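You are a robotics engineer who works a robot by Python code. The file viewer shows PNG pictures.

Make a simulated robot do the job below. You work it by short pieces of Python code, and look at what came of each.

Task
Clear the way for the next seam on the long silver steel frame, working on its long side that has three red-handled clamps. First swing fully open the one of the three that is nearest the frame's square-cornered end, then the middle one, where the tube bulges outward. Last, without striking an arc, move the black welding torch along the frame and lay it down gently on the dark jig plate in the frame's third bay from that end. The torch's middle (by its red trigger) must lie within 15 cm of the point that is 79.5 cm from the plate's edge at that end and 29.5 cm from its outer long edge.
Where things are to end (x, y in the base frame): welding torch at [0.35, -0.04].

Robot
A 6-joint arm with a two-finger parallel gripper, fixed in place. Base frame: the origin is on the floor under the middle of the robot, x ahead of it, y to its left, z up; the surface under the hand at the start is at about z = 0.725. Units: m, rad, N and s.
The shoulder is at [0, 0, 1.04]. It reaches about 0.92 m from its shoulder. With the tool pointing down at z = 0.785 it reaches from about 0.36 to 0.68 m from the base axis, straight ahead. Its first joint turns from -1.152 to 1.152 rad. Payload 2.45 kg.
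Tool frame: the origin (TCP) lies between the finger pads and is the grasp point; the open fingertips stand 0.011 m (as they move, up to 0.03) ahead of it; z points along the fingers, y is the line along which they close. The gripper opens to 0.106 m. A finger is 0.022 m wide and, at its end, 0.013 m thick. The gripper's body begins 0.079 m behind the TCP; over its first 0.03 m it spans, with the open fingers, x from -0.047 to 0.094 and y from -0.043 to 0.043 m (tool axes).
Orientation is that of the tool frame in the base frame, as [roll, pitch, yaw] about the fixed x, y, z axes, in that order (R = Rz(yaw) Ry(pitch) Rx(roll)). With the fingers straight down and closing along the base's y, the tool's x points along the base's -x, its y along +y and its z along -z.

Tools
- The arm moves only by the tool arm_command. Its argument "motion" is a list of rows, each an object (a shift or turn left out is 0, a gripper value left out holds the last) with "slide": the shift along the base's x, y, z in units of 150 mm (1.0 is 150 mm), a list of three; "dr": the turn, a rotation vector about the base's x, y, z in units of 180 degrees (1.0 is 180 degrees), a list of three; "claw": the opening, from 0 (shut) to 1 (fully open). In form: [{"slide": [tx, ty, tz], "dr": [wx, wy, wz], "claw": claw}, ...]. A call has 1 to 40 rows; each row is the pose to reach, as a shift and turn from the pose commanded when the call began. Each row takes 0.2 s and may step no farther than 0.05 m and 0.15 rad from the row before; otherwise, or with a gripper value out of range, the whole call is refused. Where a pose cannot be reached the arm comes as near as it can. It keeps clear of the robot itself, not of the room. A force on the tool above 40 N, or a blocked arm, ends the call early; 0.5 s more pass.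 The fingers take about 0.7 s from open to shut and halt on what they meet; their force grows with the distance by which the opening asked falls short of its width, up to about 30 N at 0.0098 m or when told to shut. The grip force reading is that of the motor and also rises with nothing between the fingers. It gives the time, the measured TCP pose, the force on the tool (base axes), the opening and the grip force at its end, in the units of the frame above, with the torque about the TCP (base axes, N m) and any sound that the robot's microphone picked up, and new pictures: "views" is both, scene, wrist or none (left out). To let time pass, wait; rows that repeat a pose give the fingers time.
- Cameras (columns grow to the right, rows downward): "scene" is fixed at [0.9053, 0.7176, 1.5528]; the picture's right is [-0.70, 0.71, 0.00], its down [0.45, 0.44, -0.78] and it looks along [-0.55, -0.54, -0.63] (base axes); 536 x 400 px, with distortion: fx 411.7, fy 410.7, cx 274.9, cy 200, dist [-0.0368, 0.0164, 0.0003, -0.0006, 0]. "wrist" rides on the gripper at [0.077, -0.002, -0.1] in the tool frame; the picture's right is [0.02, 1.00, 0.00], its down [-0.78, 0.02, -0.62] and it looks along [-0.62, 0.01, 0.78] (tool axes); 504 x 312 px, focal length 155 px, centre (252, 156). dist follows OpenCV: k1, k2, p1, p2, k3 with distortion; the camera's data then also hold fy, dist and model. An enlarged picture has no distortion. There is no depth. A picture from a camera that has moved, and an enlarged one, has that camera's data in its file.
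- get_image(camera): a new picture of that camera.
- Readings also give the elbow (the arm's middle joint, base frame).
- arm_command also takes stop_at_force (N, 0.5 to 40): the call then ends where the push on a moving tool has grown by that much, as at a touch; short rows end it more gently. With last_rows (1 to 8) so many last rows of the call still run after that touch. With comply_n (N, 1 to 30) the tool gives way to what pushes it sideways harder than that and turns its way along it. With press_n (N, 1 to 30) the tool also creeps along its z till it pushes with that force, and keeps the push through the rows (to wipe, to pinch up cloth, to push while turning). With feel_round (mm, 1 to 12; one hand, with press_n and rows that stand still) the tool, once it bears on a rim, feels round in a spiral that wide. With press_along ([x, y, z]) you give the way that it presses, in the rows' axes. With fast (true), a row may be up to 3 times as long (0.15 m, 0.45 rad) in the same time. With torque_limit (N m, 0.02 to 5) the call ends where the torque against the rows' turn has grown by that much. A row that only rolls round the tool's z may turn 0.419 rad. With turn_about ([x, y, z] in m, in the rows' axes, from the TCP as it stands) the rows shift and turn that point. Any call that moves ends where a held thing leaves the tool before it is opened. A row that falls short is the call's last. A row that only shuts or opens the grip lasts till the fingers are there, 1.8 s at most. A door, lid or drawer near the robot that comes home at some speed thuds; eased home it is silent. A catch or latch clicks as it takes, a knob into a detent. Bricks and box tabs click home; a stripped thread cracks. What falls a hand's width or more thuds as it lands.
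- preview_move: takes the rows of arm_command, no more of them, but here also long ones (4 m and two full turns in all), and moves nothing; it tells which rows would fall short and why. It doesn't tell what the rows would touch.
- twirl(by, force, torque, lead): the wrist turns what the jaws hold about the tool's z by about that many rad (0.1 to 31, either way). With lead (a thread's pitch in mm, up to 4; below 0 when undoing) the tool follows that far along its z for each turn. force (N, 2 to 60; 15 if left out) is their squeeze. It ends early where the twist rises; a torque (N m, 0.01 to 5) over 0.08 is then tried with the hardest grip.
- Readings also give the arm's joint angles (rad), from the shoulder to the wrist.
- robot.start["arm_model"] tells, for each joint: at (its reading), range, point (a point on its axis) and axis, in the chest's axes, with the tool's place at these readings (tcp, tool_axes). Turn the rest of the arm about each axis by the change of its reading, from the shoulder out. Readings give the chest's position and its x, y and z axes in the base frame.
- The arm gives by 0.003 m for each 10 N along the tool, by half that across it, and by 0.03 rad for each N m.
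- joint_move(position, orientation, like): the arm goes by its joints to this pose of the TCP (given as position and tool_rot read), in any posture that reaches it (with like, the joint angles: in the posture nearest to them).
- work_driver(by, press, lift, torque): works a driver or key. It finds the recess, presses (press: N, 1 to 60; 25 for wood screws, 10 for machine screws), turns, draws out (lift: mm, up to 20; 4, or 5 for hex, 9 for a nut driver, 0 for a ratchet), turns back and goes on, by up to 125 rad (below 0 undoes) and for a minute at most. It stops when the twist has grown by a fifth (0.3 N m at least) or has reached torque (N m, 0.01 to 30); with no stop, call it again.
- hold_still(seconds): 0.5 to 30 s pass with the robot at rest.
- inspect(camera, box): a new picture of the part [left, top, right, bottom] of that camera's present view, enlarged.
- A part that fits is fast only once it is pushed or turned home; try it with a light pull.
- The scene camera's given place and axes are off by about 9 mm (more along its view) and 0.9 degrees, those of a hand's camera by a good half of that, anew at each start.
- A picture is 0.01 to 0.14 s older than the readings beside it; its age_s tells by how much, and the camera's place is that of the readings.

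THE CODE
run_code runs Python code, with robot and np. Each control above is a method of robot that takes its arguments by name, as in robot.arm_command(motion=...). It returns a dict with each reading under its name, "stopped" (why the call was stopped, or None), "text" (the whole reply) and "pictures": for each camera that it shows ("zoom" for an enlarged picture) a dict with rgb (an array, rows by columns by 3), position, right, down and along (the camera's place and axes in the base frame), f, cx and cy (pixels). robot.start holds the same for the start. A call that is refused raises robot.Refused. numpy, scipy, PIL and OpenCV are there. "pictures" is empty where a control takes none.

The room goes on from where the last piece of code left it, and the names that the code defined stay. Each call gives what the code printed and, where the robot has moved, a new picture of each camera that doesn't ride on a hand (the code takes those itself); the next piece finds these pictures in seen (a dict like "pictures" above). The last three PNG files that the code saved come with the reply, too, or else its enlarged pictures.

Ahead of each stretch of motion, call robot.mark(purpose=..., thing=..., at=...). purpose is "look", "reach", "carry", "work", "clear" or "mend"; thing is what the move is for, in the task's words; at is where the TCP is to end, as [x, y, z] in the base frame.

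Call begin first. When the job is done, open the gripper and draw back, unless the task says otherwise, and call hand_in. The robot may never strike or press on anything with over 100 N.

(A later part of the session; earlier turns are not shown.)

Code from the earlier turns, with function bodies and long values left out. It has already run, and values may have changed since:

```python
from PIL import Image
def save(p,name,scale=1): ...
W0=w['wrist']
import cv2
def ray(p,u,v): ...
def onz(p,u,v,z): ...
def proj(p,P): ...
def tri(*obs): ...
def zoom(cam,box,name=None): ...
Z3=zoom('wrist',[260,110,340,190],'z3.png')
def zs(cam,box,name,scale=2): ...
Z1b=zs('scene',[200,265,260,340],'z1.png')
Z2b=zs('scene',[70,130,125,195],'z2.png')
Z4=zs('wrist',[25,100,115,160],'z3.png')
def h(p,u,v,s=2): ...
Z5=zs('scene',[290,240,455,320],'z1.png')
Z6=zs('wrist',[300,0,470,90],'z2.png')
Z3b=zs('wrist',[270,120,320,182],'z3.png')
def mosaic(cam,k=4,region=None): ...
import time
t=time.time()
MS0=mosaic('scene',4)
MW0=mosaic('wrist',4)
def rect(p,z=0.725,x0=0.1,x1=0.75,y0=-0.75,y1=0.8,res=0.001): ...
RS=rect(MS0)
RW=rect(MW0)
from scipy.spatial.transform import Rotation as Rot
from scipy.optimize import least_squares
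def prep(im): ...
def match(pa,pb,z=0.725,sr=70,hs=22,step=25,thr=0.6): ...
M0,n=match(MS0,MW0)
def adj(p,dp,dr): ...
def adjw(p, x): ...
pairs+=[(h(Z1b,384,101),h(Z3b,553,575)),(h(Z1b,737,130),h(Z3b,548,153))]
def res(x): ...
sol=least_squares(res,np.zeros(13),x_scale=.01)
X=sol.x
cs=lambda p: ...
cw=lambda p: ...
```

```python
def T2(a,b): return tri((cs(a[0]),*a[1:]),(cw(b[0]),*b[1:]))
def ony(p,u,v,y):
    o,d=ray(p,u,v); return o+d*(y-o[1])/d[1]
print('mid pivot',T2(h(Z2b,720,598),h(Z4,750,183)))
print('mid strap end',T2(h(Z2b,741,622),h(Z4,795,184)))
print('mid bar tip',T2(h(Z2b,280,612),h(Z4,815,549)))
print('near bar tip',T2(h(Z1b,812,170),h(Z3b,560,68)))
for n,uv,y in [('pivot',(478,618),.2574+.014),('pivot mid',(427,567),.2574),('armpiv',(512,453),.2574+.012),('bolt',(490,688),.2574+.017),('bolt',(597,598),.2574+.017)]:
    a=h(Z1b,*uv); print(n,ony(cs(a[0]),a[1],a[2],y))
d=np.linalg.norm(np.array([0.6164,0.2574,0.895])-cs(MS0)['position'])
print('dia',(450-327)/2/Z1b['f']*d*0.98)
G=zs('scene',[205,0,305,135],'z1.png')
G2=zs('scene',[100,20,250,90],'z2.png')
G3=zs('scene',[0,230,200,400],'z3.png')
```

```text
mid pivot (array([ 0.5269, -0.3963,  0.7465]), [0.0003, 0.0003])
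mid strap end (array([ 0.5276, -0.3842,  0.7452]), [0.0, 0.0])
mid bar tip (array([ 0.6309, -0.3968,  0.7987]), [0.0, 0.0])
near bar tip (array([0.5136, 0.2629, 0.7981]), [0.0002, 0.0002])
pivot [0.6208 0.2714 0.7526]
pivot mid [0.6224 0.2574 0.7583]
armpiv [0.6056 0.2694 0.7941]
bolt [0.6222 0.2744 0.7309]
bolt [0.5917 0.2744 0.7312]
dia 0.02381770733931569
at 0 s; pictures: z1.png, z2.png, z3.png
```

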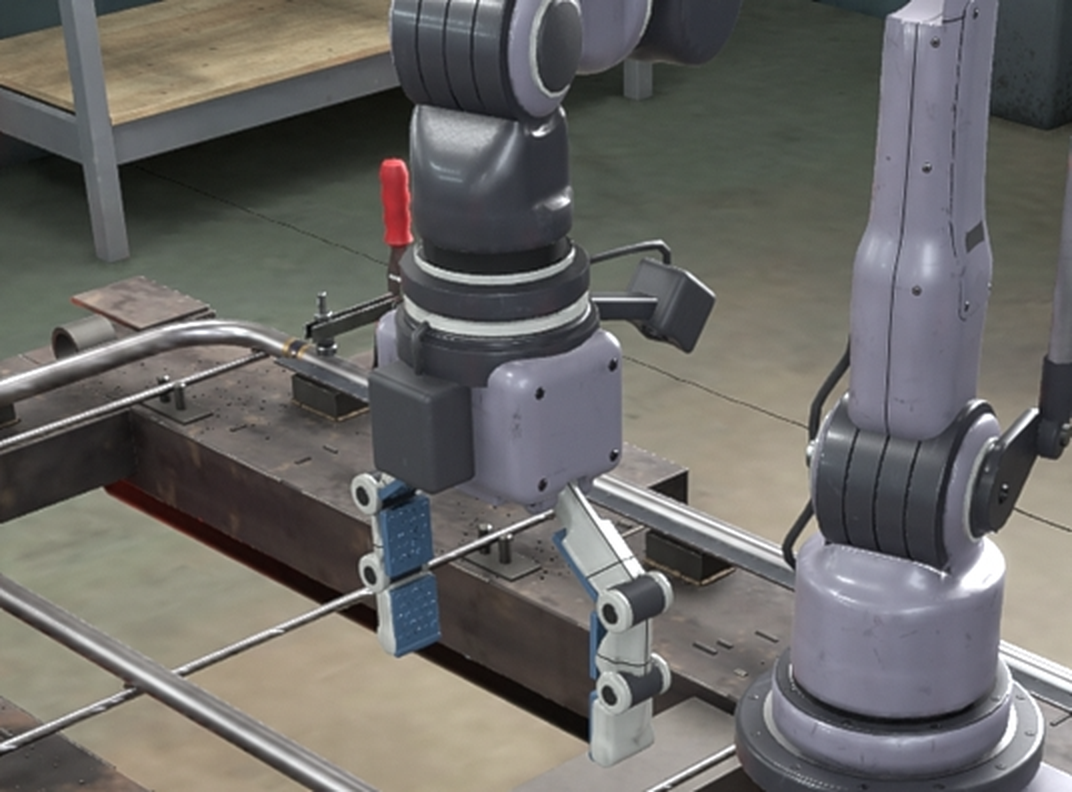

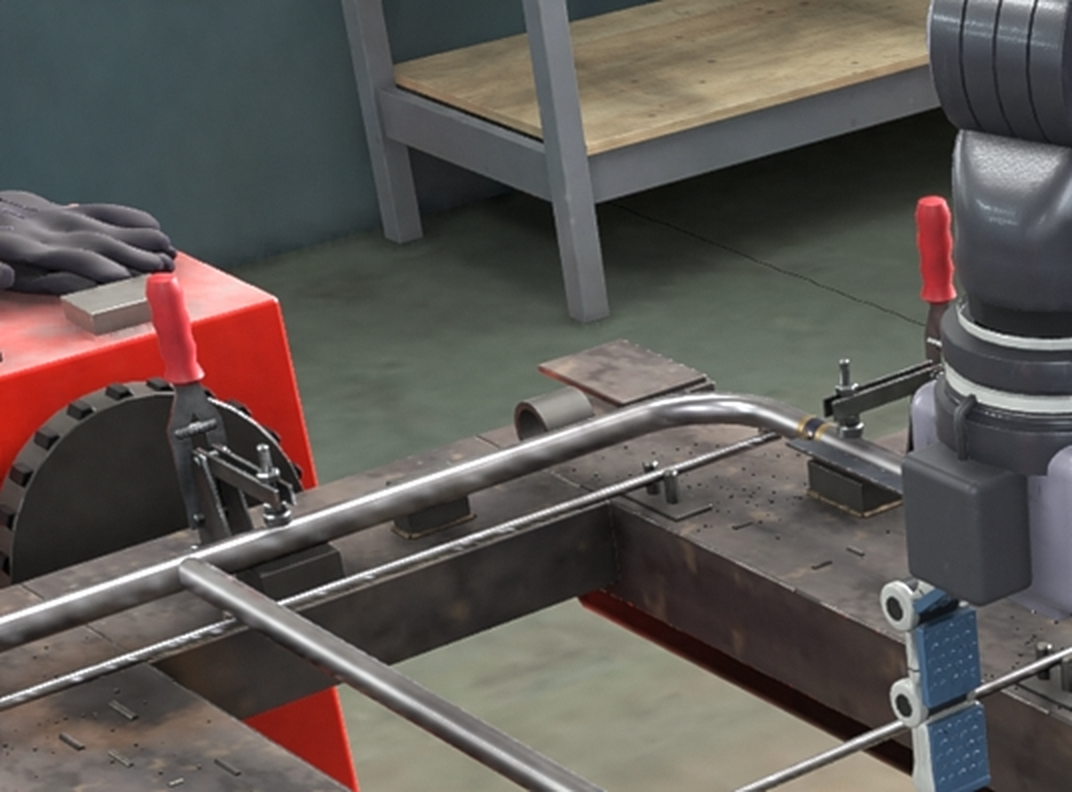

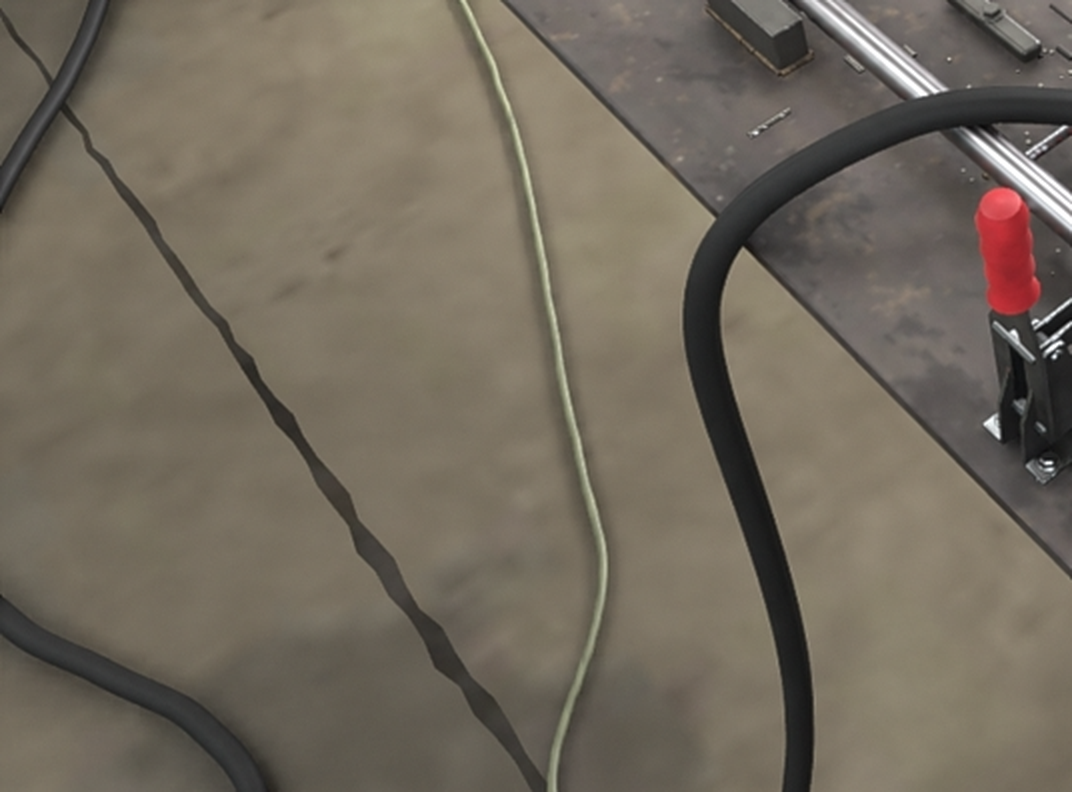

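```python
for n,p,c,uv,y in [('near pin w',Z3b,cw,(417,261),.2574-.0135),('near pin s',Z1b,cs,(478,618),.2574+.0135),('mid pin w',Z4,cw,(757,183),-.403+.0135),('mid pin s',Z2b,cs,(720,598),-.403+.012)]:
    a=h(p,*uv)
    for dy in(-.002,0,.002): print(n,ony(c(a[0]),a[1],a[2],y+dy))
print('blue',T2(h(Z5,613,410),h(Z6,668,188)))
print('handle rear',T2(h(Z5,205,328),h(Z6,215,354)))
print('relief end',T2(h(Z5,92,304),h(Z6,93,398)))
print('screw3',T2(h(Z5,258,296),h(Z6,259,318)))
print('screw2',T2(h(Z5,412,327),h(Z6,434,251)))
print('screw1',T2(h(Z5,543,352),h(Z6,587,194)))
print('nozzle base',T2(h(Z5,835,446),h(Z6,910,30)))
print('rod',T2(h(Z5,378,645),h(Z6,424,520)))
def Rof(rpy): return Rot.from_euler('xyz',rpy).as_matrix()
P0=np.array(robot.start['position']);R0=Rof(robot.start['tool_rot'])
im=cv2.resize(G['rgb'].astype(np.uint8),None,fx=2,fy=2,interpolation=cv2.INTER_CUBIC)
def box(im,p,P,R,lo,hi,col,s=2):
    c=[np.array([(lo,hi)[i][0],(lo,hi)[j][1],(lo,hi)[k][2]]) for i in(0,1) for j in(0,1) for k in(0,1)]
    q=[tuple(np.round((proj(p,P+R@v)+.5)*s-.5).astype(int).tolist()) for v in c]
    for a in range(8):
        for b in(1,2,4):
            if not a&b: cv2.line(im,q[a],q[a|b],col,1)
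box(im,cs(G),P0,R0,(-.047,-.043,-.109),(.094,.043,-.079),(0,255,0))
box(im,cs(G),P0,R0,(-.011,.053,-.02),(.011,.066,.011),(255,255,0))
box(im,cs(G),P0,R0,(-.011,-.066,-.02),(.011,-.053,.011),(255,255,0))
box(im,cs(G),P0,R0,(.076,-.003,-.101),(.078,-.001,-.099),(255,0,0))
box(im,cs(G),P0,R0,(0,0,-.226),(0,0,0),(255,0,0))
box(im,cs(G),np.zeros(3),np.eye(3),(0,0,.85),(0,0,1.04),(255,0,0))
Image.fromarray(im).save('z1.png')
```

```text
near pin w [0.609  0.2419 0.7623]
near pin w [0.6139 0.2439 0.7552]
near pin w [0.6187 0.2459 0.7481]
near pin s [0.6191 0.2689 0.748 ]
near pin s [0.6204 0.2709 0.7516]
near pin s [0.6217 0.2729 0.7553]
mid pin w [ 0.5256 -0.3915  0.7493]
mid pin w [ 0.5247 -0.3895  0.7512]
mid pin w [ 0.5238 -0.3875  0.753 ]
mid pin s [ 0.5279 -0.393   0.7486]
mid pin s [ 0.5286 -0.391   0.75  ]
mid pin s [ 0.5293 -0.389   0.7515]
blue (array([0.2874, 0.4687, 0.771 ]), [0.0016, 0.0016])
handle rear (array([0.3475, 0.3274, 0.75  ]), [0.0021, 0.0021])
relief end (array([0.3654, 0.2833, 0.7425]), [0.0005, 0.0005])
screw3 (array([0.3315, 0.3368, 0.7625]), [0.0001, 0.0001])
screw2 (array([0.3078, 0.392 , 0.7704]), [0.0005, 0.0005])
screw1 (array([0.2889, 0.4364, 0.7769]), [0.0, 0.0])
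nozzle base (array([0.2406, 0.5327, 0.7633]), [0.0004, 0.0004])
rod (array([0.4125, 0.4578, 0.7434]), [0.0005, 0.0005])
at 0 s; pictures: z1.png
```

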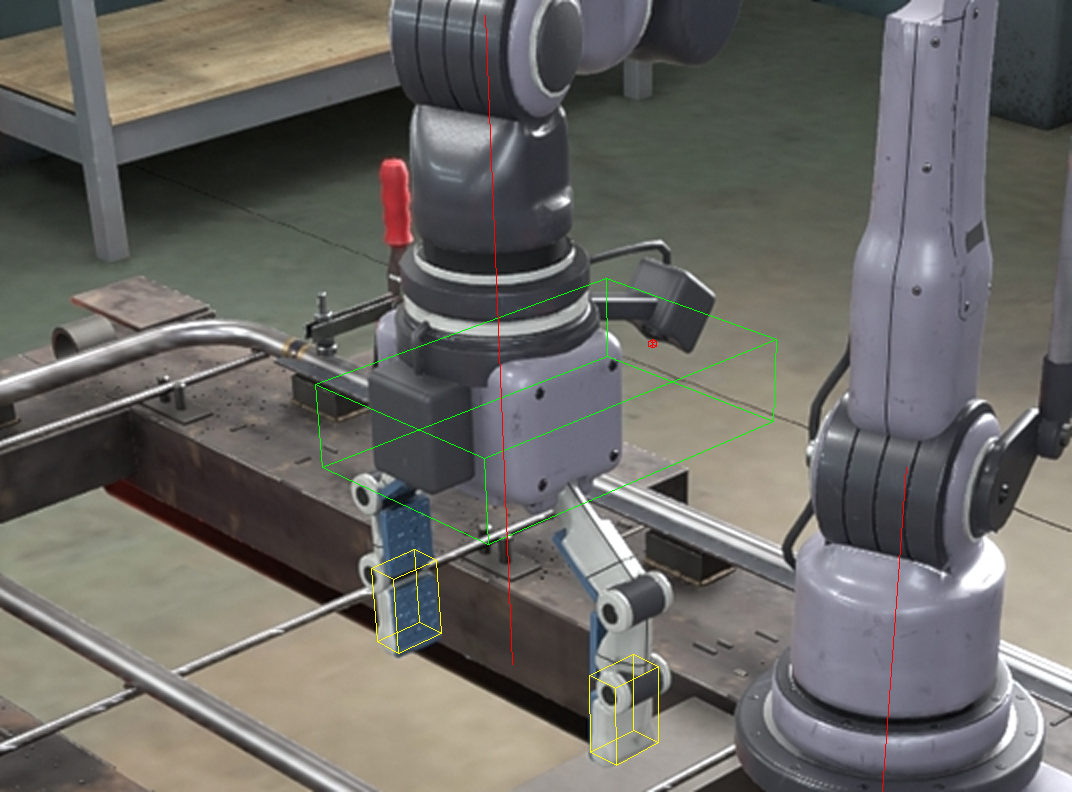

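```python
from scipy.spatial.transform import Slerp
def unit(v): v=np.array(v,float); return v/np.linalg.norm(v)
CMD=dict(P=np.array([0.3743,0.1126,1.116]),R=R0.copy(),c=1.0)
def rows_of(path):
    return [dict(slide=((P-CMD['P'])/.15).tolist(),dr=(Rot.from_matrix(R@CMD['R'].T).as_rotvec()/np.pi).tolist(),claw=float(np.clip(c,0,1))) for P,R,c in path]
LOG=[]
def run(path,**kw):
    r=robot.arm_command(motion=rows_of(path),**kw); LOG.append(r)
    print(r['text'])
    if r['stopped']:
        CMD.update(P=np.array(r['position']),R=Rof(r['tool_rot']),c=path[-1][2])
    else:
        CMD.update(P=np.array(path[-1][0]),R=path[-1][1],c=path[-1][2])
        print('err',np.array(r['position'])-CMD['P'],Rot.from_matrix(Rof(r['tool_rot'])@CMD['R'].T).as_rotvec())
    return r
def prev(path): print(robot.preview_move(motion=rows_of(path))['text'])
def timed(fn,vmax=.04,wmax=.12,ramp=3,nmin=2):
    # fn(s)->(P,R,c); rows with eased start and end
    ss=np.linspace(0,1,301);ps=[fn(s) for s in ss]
    d=[max(np.linalg.norm(b[0]-a[0])/vmax,Rot.from_matrix(b[1]@a[1].T).magnitude()/wmax,1e-6) for a,b in zip(ps,ps[1:])]
    L=np.r_[0,np.cumsum(d)]
    n=nmin
    while True:
        w=np.array([min(1,(i+.6)/ramp,(n-i-.4)/ramp) for i in range(n)])
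        if w.sum()>=L[-1]: break
        n+=1
    return [fn(float(np.interp(l,L,ss))) for l in np.cumsum(w)/w.sum()*L[-1]]
def bez(pts,s):
    pts=[np.array(p,float) for p in pts]
    while len(pts)>1: pts=[a+(b-a)*s for a,b in zip(pts,pts[1:])]
    return pts[0]
def sm(s,a=0,b=1): t=np.clip((s-a)/(b-a),0,1); return t*t*(3-2*t)
def lin(s,a=0,b=1): return float(np.clip((s-a)/(b-a),0,1))
def rint(Ra,Rb,t): return Rot.from_rotvec(Rot.from_matrix(Rb@Ra.T).as_rotvec()*t).as_matrix()@Ra
PV1=np.array([0.6175,0.2574,0.7505])
def c1(th,r=0.135,off=0.012):
    t=np.radians(th-0.4);a=np.array([np.sin(t),0,np.cos(t)])
    z=unit(np.array([0.50,0.55,-0.66])+np.array([0.02,0.05,0.05])*th/60)
    y=unit(np.cross(a,z));x=np.cross(y,z)
    return PV1+r*a-off*z,np.array([x,y,z]).T
Pg,Rg=c1(0);print(Pg,Rg)
prev([(Pg-0.07*Rg[:,2],Rg,.6)]+[(*c1(t),.2) for t in range(0,100,10)])
for th in (0,30,60,75,90):
    P,R=c1(th);print(th,P,'cam',P+R@[.085,0,-.11],'body',P+R@[0,0,-.1],'wrist',np.linalg.norm(P-.226*R[:,2]-[0,0,1.04]))
```

```text
[0.6105 0.2508 0.8935] [[-0.4415 -0.743   0.503 ]
 [-0.4959  0.6692  0.5533]
 [-0.7477 -0.0052 -0.664 ]]
would fall short: row 11 (row 11: joint 2 at its end (1 is at the shoulder); short by 0.006 m and 0.035 rad; no clear posture reaches the last pose from here; it does with the tool turned by [0.0, -0.175, -0.192] rad about the base axes)
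0 [0.6105 0.2508 0.8935] cam [0.5177 0.1477 0.9029] body [0.5602 0.1954 0.9599] wrist 0.5125129197689223
30 [0.678  0.2505 0.8755] cam [0.564  0.1716 0.8852] body [0.6269 0.1928 0.9392] wrist 0.575486636794464
60 [0.7277 0.2502 0.8261] cam [0.6028 0.1915 0.8424] body [0.6758 0.1903 0.887 ] wrist 0.6256881935289189
75 [0.7414 0.2501 0.7935] cam [0.6129 0.2021 0.8162] body [0.6891 0.1891 0.853 ] wrist 0.643032605221781
90 [0.7462 0.25   0.7584] cam [0.616  0.214  0.7914] body [0.6935 0.1879 0.8165] wrist 0.654222539161208
at 0 s; pictures: scene
```

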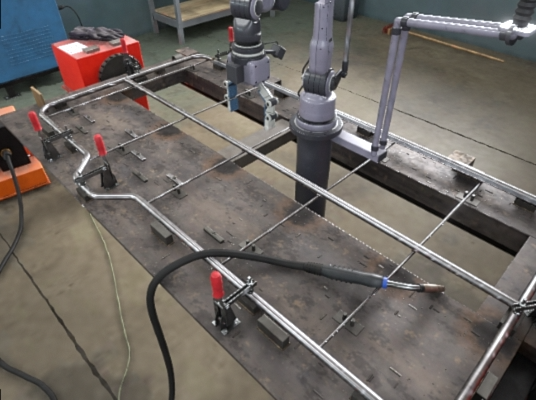

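```python
Pp=Pg-0.065*Rg[:,2]
robot.mark(purpose='reach',thing='red-handled clamp nearest the square-cornered end',at=Pg.tolist())
Pa,Ra=CMD['P'].copy(),CMD['R'].copy()
path=timed(lambda s:(bez([Pa,Pp-0.08*Rg[:,2],Pp],s),rint(Ra,Rg,s),1-.45*s),vmax=.04,wmax=.135)
print(len(path))
r=run(path,views='wrist')
W1=r['pictures']['wrist'];save(W1,'w.png',2)
MW1=mosaic('wrist',3);save(MW1,'mw.png')
```

```text
12
time: 2.9
position: [0.5765, 0.2157, 0.9353]
tool_rot: [-3.129, 0.845, -2.292]
contact_force: [0.4, 0.8, -0.5]
ft_torque: [0.0, 0.04, 0.01]
width: 0.0589
grip_force: 0.1
joint angles: [-0.19, 0.602, 0.0, 2.398, 0.595, 0.927, -0.857]
elbow: [0.1738, 0.0372, 1.2959]
joints allow a turn about the tool's z of: [3.84, -2.094]
chest position: [0.0011, 0.0004, 1.0396]
chest axes: [[1.0, 0.0, 0.0], [0.0, 1.0, 0.0], [0.0, 0.0, 1.0]]
err [-0.0013  0.0009 -0.0013] [-0.0019 -0.0026  0.0026]
at 3 s; pictures: scene, w.png, mw.png
```

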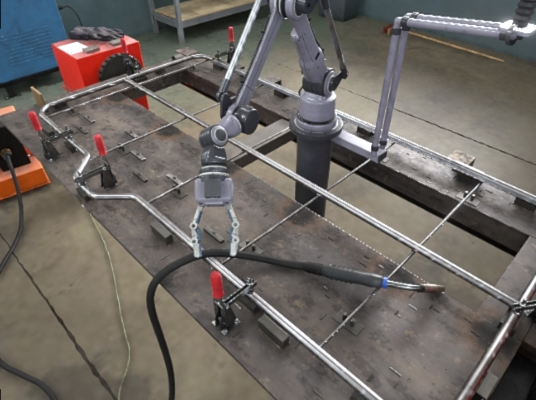

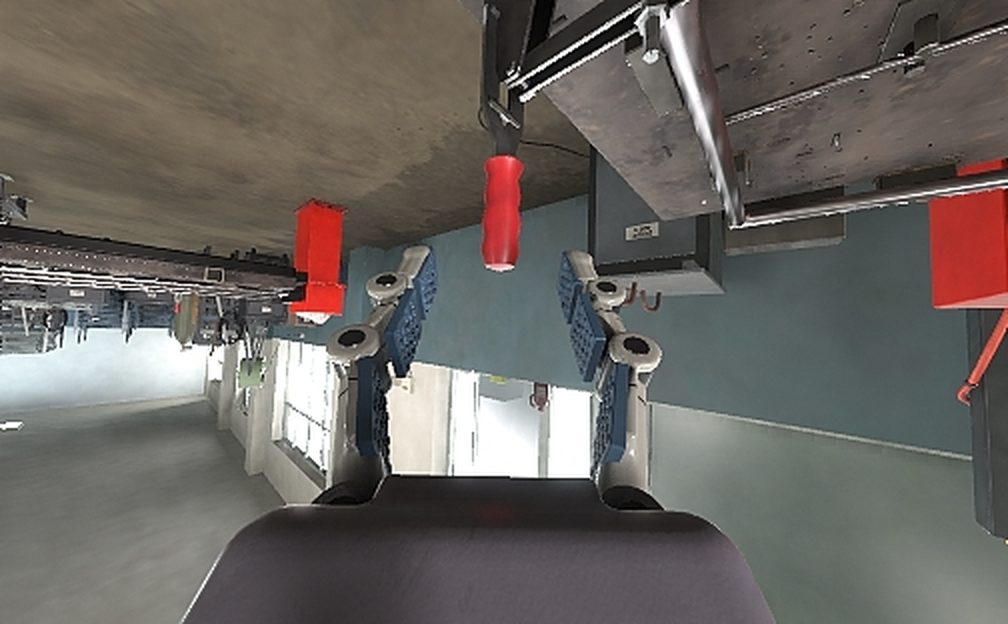

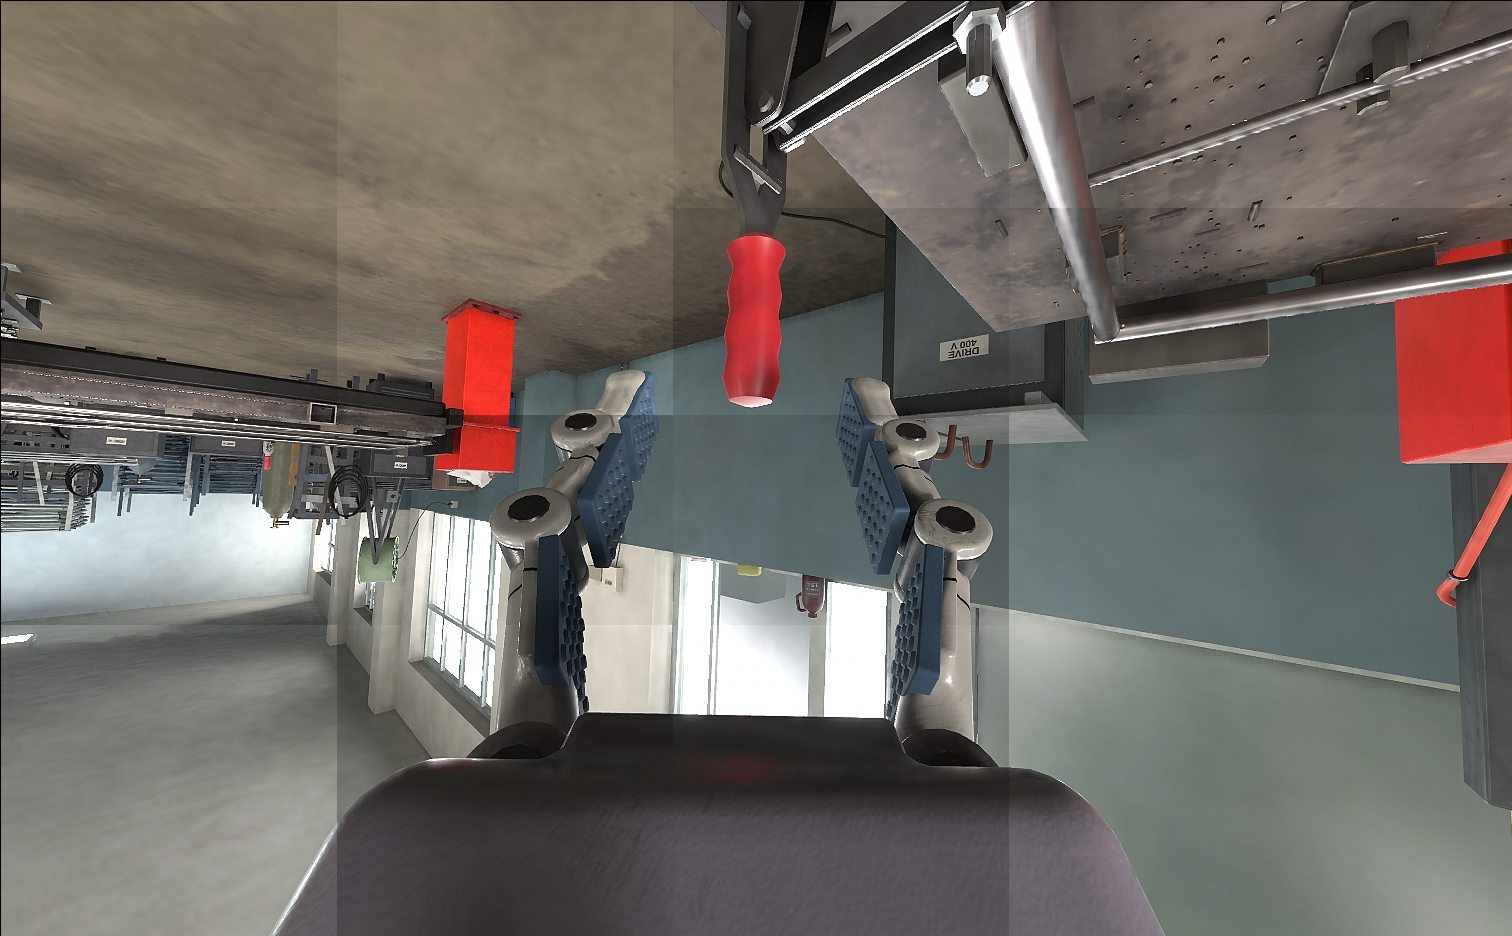

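```python
m=cw(MW1)
print(proj(m,[0.6164,0.2574,0.9068]),proj(m,[0.5294,0.2573,0.8209]))
tracks=[[('s',)+h(Z1b,384,101),('w',)+h(Z3b,553,575),('w',MW1,750.5,401)],
        [('s',)+h(Z1b,737,130),('w',)+h(Z3b,548,153),('w',MW1,978,85)]]
for a,b in pairs[:5]: tracks.append([('s',)+a,('w',)+b])
print('plate corner',onz(m,997,331,.725),onz(cw(W0),1038/2.5,379/2.5,.725))
print('pin',ony(m,744,15,.2574-.0135))
planar=[(MS0,'s',MW0,'w',M0[::2])]
def res(x):
    c=dict(s=lambda p:adj(p,x[:3],x[3:6]),w=lambda p:adjw(p,x[6:12])); z=0.725+x[12]
    r=[x[:3]/.007,x[3:6]/.01,x[6:9]/.003,x[9:12]/.006,[x[12]/.003]]
    for pa,ka,pb,kb,M in planar:
        s=c[ka](pa);w=c[kb](pb)
        for m in M: r.append((onz(s,m[0],m[1],z)-onz(w,m[2],m[3],z))[:2]/.001)
    for t in tracks:
        obs=[(c[k](p),u,v) for k,p,u,v in t];P,_=tri(*obs)
        for p,u,v in obs:
            o,d=ray(p,u,v);r.append(np.cross(P-o,d)/.0008)
    return np.concatenate(r)
sol=least_squares(res,X,x_scale=.01);X=sol.x
print(X,np.std(sol.fun), np.sqrt(np.diag(np.linalg.inv(sol.jac.T@sol.jac))))
for t in tracks: print(tri(*[({'s':cs,'w':cw}[k](p),u,v) for k,p,u,v in t]))
```

```text
[754.7091 399.0575] [992.1408  68.531 ]
plate corner [0.6523 0.7658 0.725 ] [0.6469 0.7636 0.725 ]
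pin [0.6164 0.2439 0.7561]
[ 0.0062 -0.0043  0.0013  0.0179 -0.0172 -0.0012  0.0045  0.0011 -0.0025
 -0.0004  0.0009 -0.0055  0.0007] 0.4307176786655474 [0.0032 0.0037 0.0033 0.0013 0.0013 0.0039 0.002  0.0018 0.0017 0.0019
 0.0027 0.003  0.0023]
(array([0.6174, 0.2605, 0.9082]), [0.0001, 0.0001, 0.0001])
(array([0.5304, 0.2606, 0.8225]), [0.0001, 0.0004, 0.0004])
(array([ 0.5293, -0.401 ,  0.9075]), [0.0001, 0.0001])
(array([ 0.5236, -0.3839,  0.7316]), [0.0002, 0.0002])
(array([ 0.554 , -0.3839,  0.7318]), [0.0002, 0.0002])
(array([ 0.5415, -0.391 ,  0.7932]), [0.0001, 0.0001])
(array([ 0.6158, -0.4015,  0.8216]), [0.0001, 0.0001])
at 3 s; pictures: none, as the robot has not moved
```

```python
PV1=np.array([0.6185,0.2603,0.752])
Pg,Rg=c1(0)
robot.mark(purpose='reach',thing='red-handled clamp nearest the square-cornered end',at=Pg.tolist())
Pa=CMD['P'].copy()
path=timed(lambda s:(Pa+(Pg-Pa)*s,Rg,.55-.15*s),vmax=.025,ramp=2)
path+=[(Pg,Rg,.17)]
r=run(path,views='wrist')
save(r['pictures']['wrist'],'w.png',2)
z=zs('scene',[170,230,280,345],'z1.png')
```

```text
time: 4.7
position: [0.6102, 0.2534, 0.8945]
tool_rot: [-3.132, 0.846, -2.293]
contact_force: [-0.1, -1.2, 0.6]
ft_torque: [0.01, -0.07, -0.07]
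width: 0.022
grip_force: 12.6
joint angles: [-0.253, 0.794, 0.0, 2.416, 0.557, 0.895, -0.791]
elbow: [0.2153, 0.056, 1.26]
joints allow a turn about the tool's z of: [3.665, -2.094]
chest position: [0.0011, 0.0004, 1.0396]
chest axes: [[1.0, 0.0, 0.0], [0.0, 1.0, 0.0], [0.0, 0.0, 1.0]]
err [-0.0013 -0.0003 -0.0005] [ 0.0002 -0.0018  0.0038]
at 5 s; pictures: scene, w.png, z1.png
```

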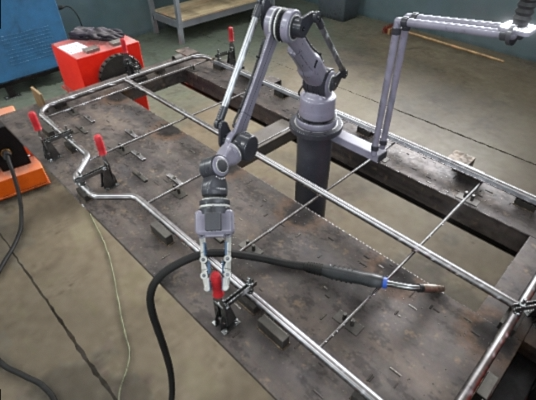

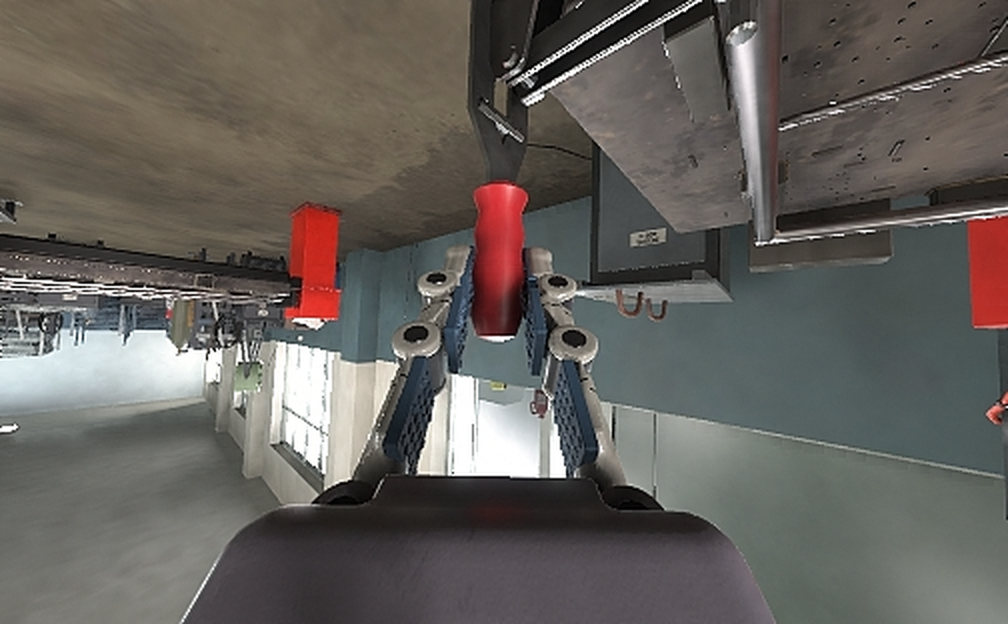

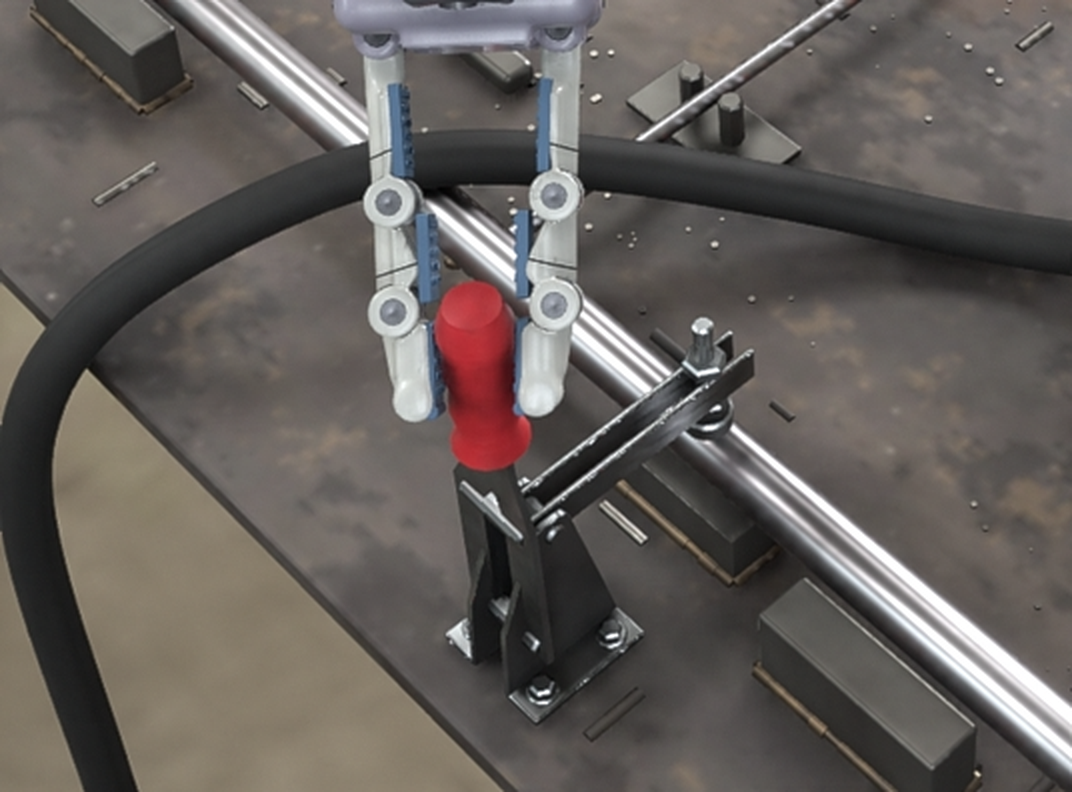

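```python
robot.mark(purpose='work',thing='red-handled clamp nearest the square-cornered end',at=c1(40)[0].tolist())
path=[(*c1(t),.15) for t in (1.5,4,7,10.5,14.5,19,24,29,33.5,37.5,40)]
r=run(path,views='wrist')
save(r['pictures']['wrist'],'w.png',2)
z=zs('scene',[150,250,270,360],'z1.png')
```

```text
time: 7.4
position: [0.6989, 0.2511, 0.8633]
tool_rot: [2.59, 0.737, -3.016]
contact_force: [-5.5, -3.0, -0.7]
ft_torque: [0.09, 0.32, 0.08]
width: 0.0225
grip_force: 18.4
joint angles: [-0.199, 1.075, 0.0, 2.262, 0.651, 0.915, -0.374]
elbow: [0.2693, 0.0531, 1.1838]
joints allow a turn about the tool's z of: [3.316, -2.618]
chest position: [0.001, 0.0003, 1.0396]
chest axes: [[1.0, 0.0, 0.0001], [0.0, 1.0, 0.0001], [-0.0001, -0.0001, 1.0]]
err [ 0.0005 -0.0022 -0.0003] [0.0063 0.013  0.0065]
at 7 s; pictures: scene, w.png, z1.png
```

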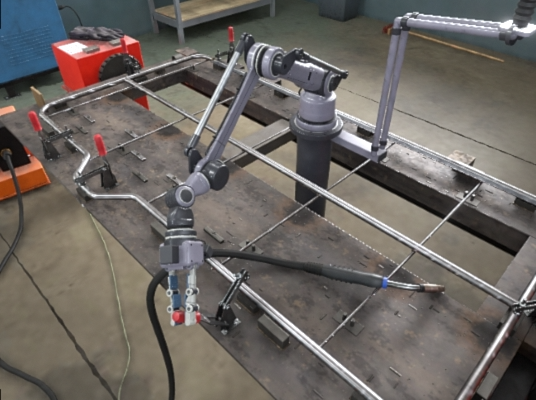

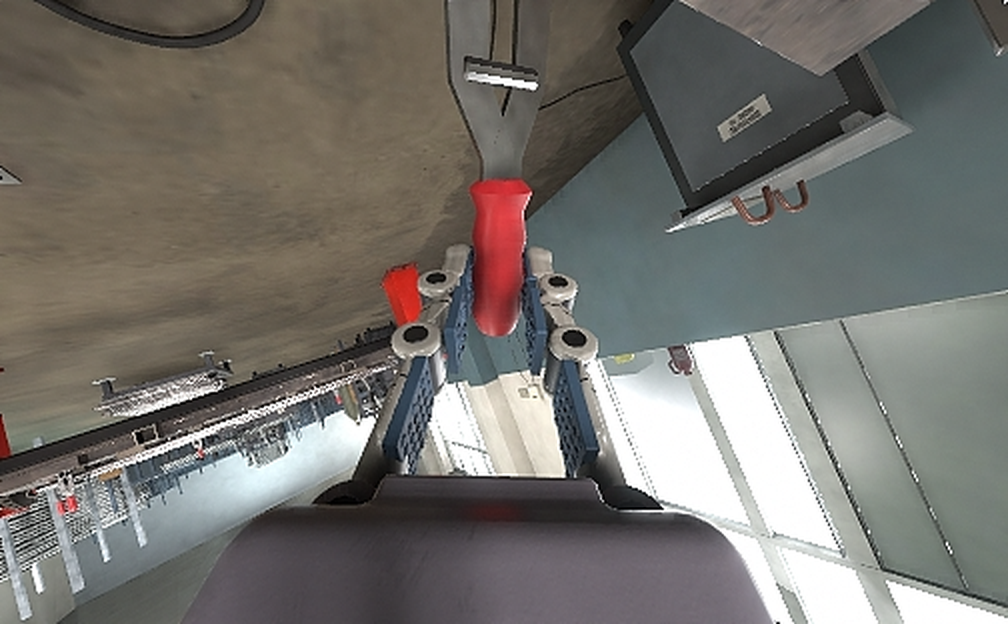

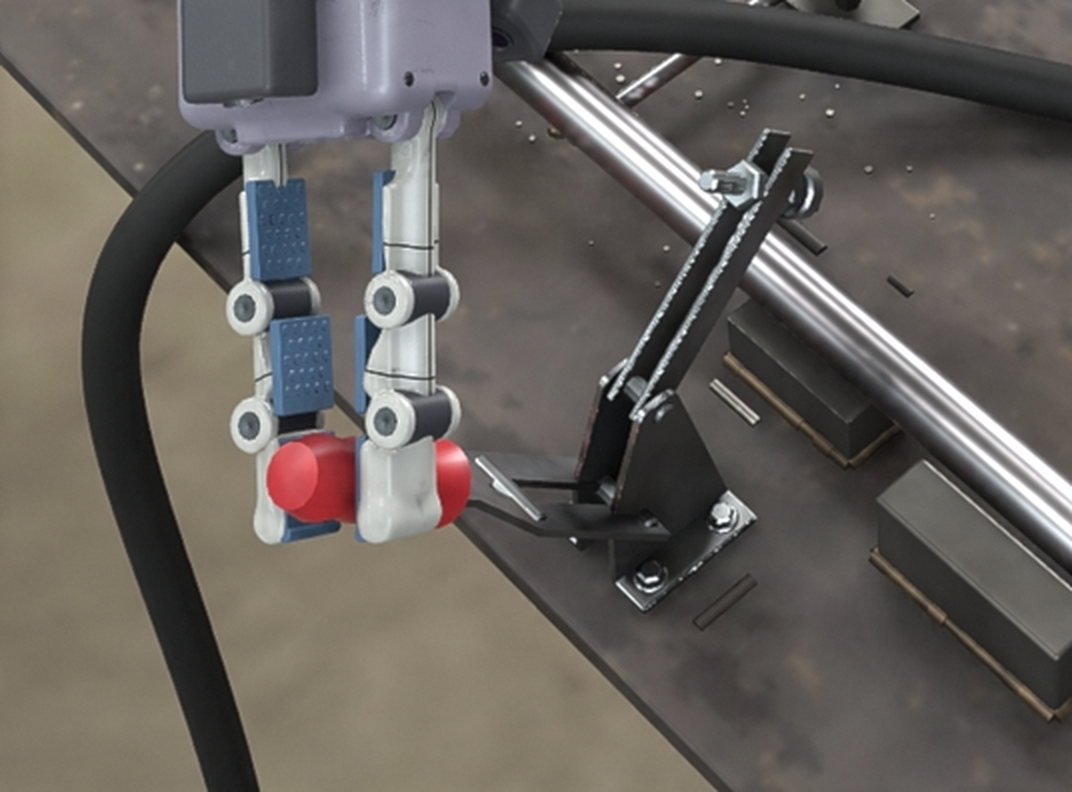

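```python
def ang(p,uv,pv,sgn=1,s=2):
    a=h(p,*uv,s);P=ony(cs(a[0]),a[1],a[2],pv[1]);d=P-pv
    return P,np.degrees(np.arctan2(sgn*d[0],d[2])),np.hypot(d[0],d[2])
BP1=np.array([0.6055,0.2605,0.794])
print(ang(z,(292,476),PV1)); print(ang(z,(709,181),BP1),ang(Z1b,(737,130),BP1))
a=h(z,648,519);print(ony(cs(z),a[1],a[2],.2605+.013))
```

```text
(array([0.7201, 0.2603, 0.8721]), np.float64(40.23241556466971), np.float64(0.15732966997883943))
(array([0.5716, 0.2605, 0.8657]), np.float64(-25.287889374674542), np.float64(0.07926778686920367)) (array([0.5301, 0.2605, 0.8221]), np.float64(-69.55679096084162), np.float64(0.08045530104979379))
[0.618  0.2735 0.7528]
at 7 s; pictures: none, as the robot has not moved
```

```python
path=[(*c1(t),.15) for t in np.arange(42,82.1,2)]
prev(path)
robot.mark(purpose='work',thing='red-handled clamp nearest the square-cornered end',at=c1(75)[0].tolist())
r=run(path,views='wrist',stop_at_force=10)
def th1(r):
    P=np.array(r['position'])+0.012*Rof(r['tool_rot'])[:,2]-PV1;return np.degrees(np.arctan2(P[0],P[2]))+.4,np.hypot(P[0],P[2])
print(th1(r))
save(r['pictures']['wrist'],'w.png',2)
z=zs('scene',[140,250,270,370],'z1.png')
```

```text
every row is in reach
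time: 10.1
position: [0.7248, 0.2513, 0.8324]
tool_rot: [2.434, 0.646, 3.045]
contact_force: [-4.1, -1.2, 0.0]
ft_torque: [0.08, -0.16, 0.23]
width: 0.0225
grip_force: 17.7
joint angles: [-0.188, 1.222, 0.0, 2.238, 0.684, 0.901, -0.209]
elbow: [0.2889, 0.0569, 1.1488]
joints allow a turn about the tool's z of: [3.142, -2.793]
chest position: [0.001, 0.0004, 1.0396]
chest axes: [[1.0, 0.0, 0.0001], [0.0, 1.0, 0.0], [-0.0001, 0.0, 1.0]]
stopped in row 11: the force on the tool changed by as much as was asked; the commanded pose now lies on the row's line, as far along as the tool got
(np.float64(57.38231231638245), np.float64(0.13418729722769235))
at 10 s; pictures: scene, w.png, z1.png
```

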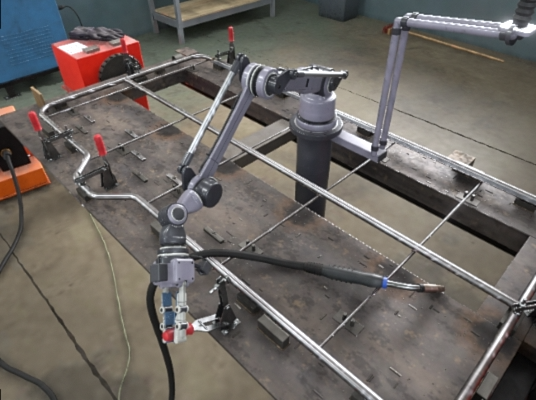

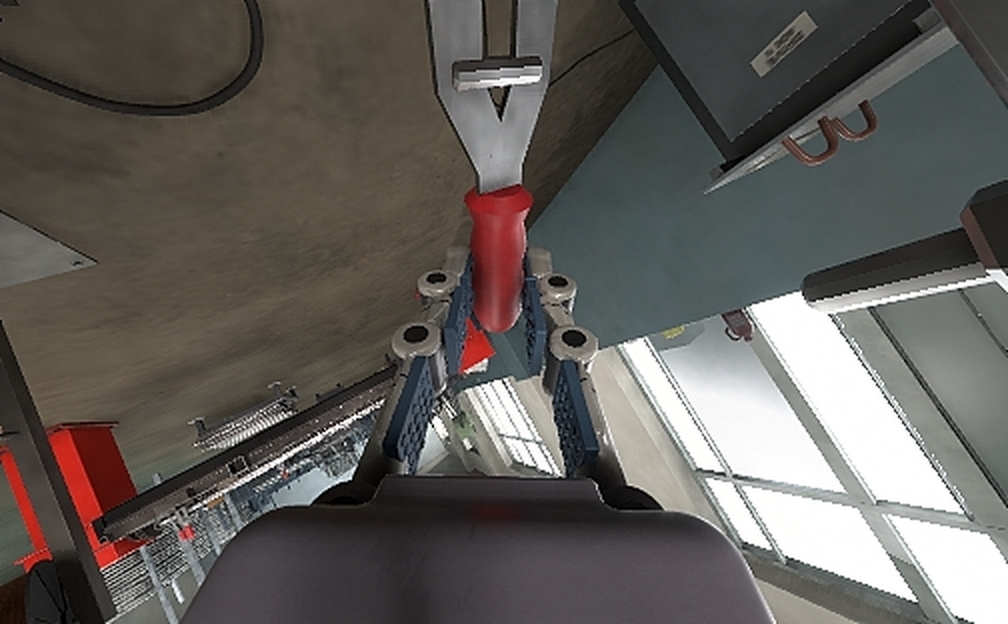

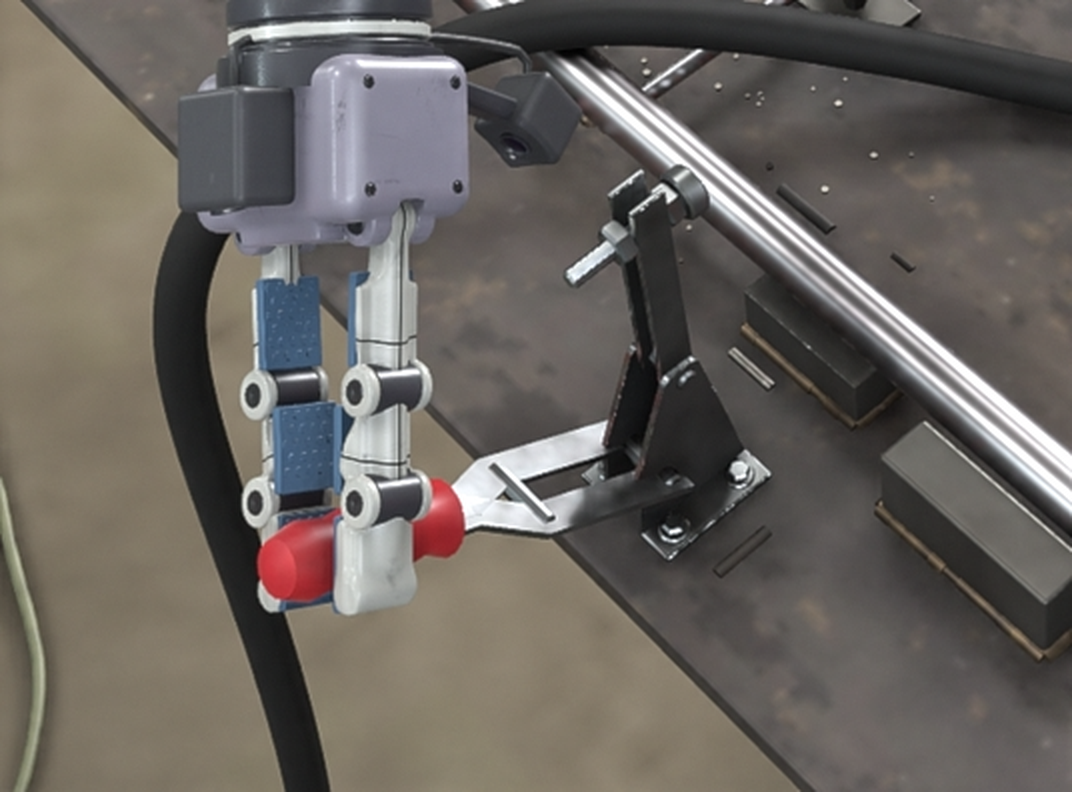

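```python
print(ang(z,(278,568),PV1)); print(ang(z,(572,277),BP1))
PV2=np.array([0.5283,-0.4012,0.7515]);BP2=np.array([0.5415,-0.4012,0.7935])
def c2(th,r=0.135,off=0.012):
    t=np.radians(th-0.4);a=np.array([-np.sin(t),0,np.cos(t)])
    tl=np.radians(22+0.42*th)
    z=np.array([np.sin(tl),0,-np.cos(tl)]);y=np.array([0,1.,0]);x=np.cross(y,z)
    return PV2+r*a-off*z,np.array([x,y,z]).T
Pg,Rg=c2(0)
prev([(Pg-0.08*Rg[:,2],Rg,.6)]+[(*c2(t),.2) for t in range(0,75,10)])
for th in (0,30,60):
    P,R=c2(th);print(th,P,'cam',P+R@[.085,0,-.11],'body',P+R@[0,0,-.1],'wrist',np.linalg.norm(P-.226*R[:,2]-[0,0,1.04]))
```

```text
(array([0.7509, 0.2603, 0.8372]), np.float64(57.24276509987646), np.float64(0.15738816025590774))
(array([0.636 , 0.2605, 0.8681]), np.float64(22.363804697590442), np.float64(0.08008530759899055))
every row is in reach
0 [ 0.5247 -0.4012  0.8976] cam [ 0.4047 -0.4012  0.9678] body [ 0.4873 -0.4012  0.9903] wrist 0.5992900387729462
30 [ 0.4548 -0.4012  0.8788] cam [ 0.3224 -0.4012  0.921 ] body [ 0.398  -0.4012  0.9611] wrist 0.5178409371469824
60 [ 0.4031 -0.4012  0.828 ] cam [ 0.2646 -0.4012  0.8403] body [ 0.3297 -0.4012  0.8959] wrist 0.4697452881090945
at 10 s; pictures: scene
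```

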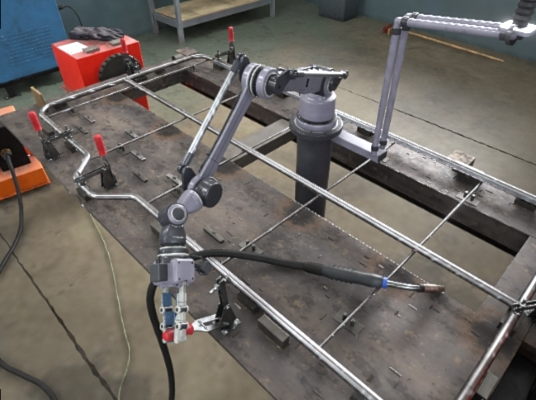

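```python
Pa,Ra=CMD['P'].copy(),CMD['R'].copy()
Pp=Pg-0.07*Rg[:,2]
Pc=Pa-0.07*Ra[:,2]
robot.mark(purpose='clear',thing='red-handled clamp nearest the square-cornered end',at=Pc.tolist())
path=[(Pa,Ra,.5)]+timed(lambda s:(Pa+(Pc-Pa)*s,Ra,.5),vmax=.04,ramp=2)
r=run(path)
robot.mark(purpose='reach',thing='middle red-handled clamp',at=Pg.tolist())
path=timed(lambda s:(bez([Pc,Pc-0.17*Ra[:,2],Pp-0.08*Rg[:,2]+[0,.1,0],Pp],s),rint(Ra,Rg,sm(s,.03,.95)),.5),vmax=.047,wmax=.135)
print(len(path))
r=run(path,views='wrist')
MW2=mosaic('wrist',3);save(MW2,'mw.png')
z=zs('scene',[140,250,270,370],'z1.png')
```

```text
time: 12.1
position: [0.6878, 0.213, 0.8736]
tool_rot: [2.434, 0.646, 3.037]
contact_force: [0.4, 0.9, 0.2]
ft_torque: [-0.02, 0.02, -0.01]
width: 0.0528
grip_force: 0.0
joint angles: [-0.133, 1.011, 0.0, 2.316, 0.714, 0.93, -0.255]
elbow: [0.2613, 0.0333, 1.2085]
joints allow a turn about the tool's z of: [3.142, -2.618]
chest position: [0.0011, 0.0004, 1.0396]
chest axes: [[1.0, 0.0, 0.0], [0.0, 1.0, 0.0], [0.0, 0.0, 1.0]]
err [-0.0007  0.0039 -0.0013] [ 0.    -0.    -0.008]
18
time: 16.1
position: [0.4997, -0.4014, 0.96]
tool_rot: [-3.141, 0.386, 3.132]
contact_force: [0.2, -0.5, 1.0]
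ft_torque: [0.0, -0.02, -0.03]
width: 0.0528
grip_force: 0.1
joint angles: [0.768, 0.728, 0.0, 1.936, 0.271, 1.293, -0.796]
elbow: [0.1484, -0.1441, 1.2727]
joints allow a turn about the tool's z of: [3.665, -2.094]
chest position: [0.0011, 0.0004, 1.0396]
chest axes: [[1.0, 0.0, 0.0], [0.0, 1.0, 0.0], [0.0, 0.0, 1.0]]
err [ 0.0012 -0.0002 -0.0025] [-0.0006 -0.002  -0.0098]
at 16 s; pictures: scene, mw.png, z1.png
```

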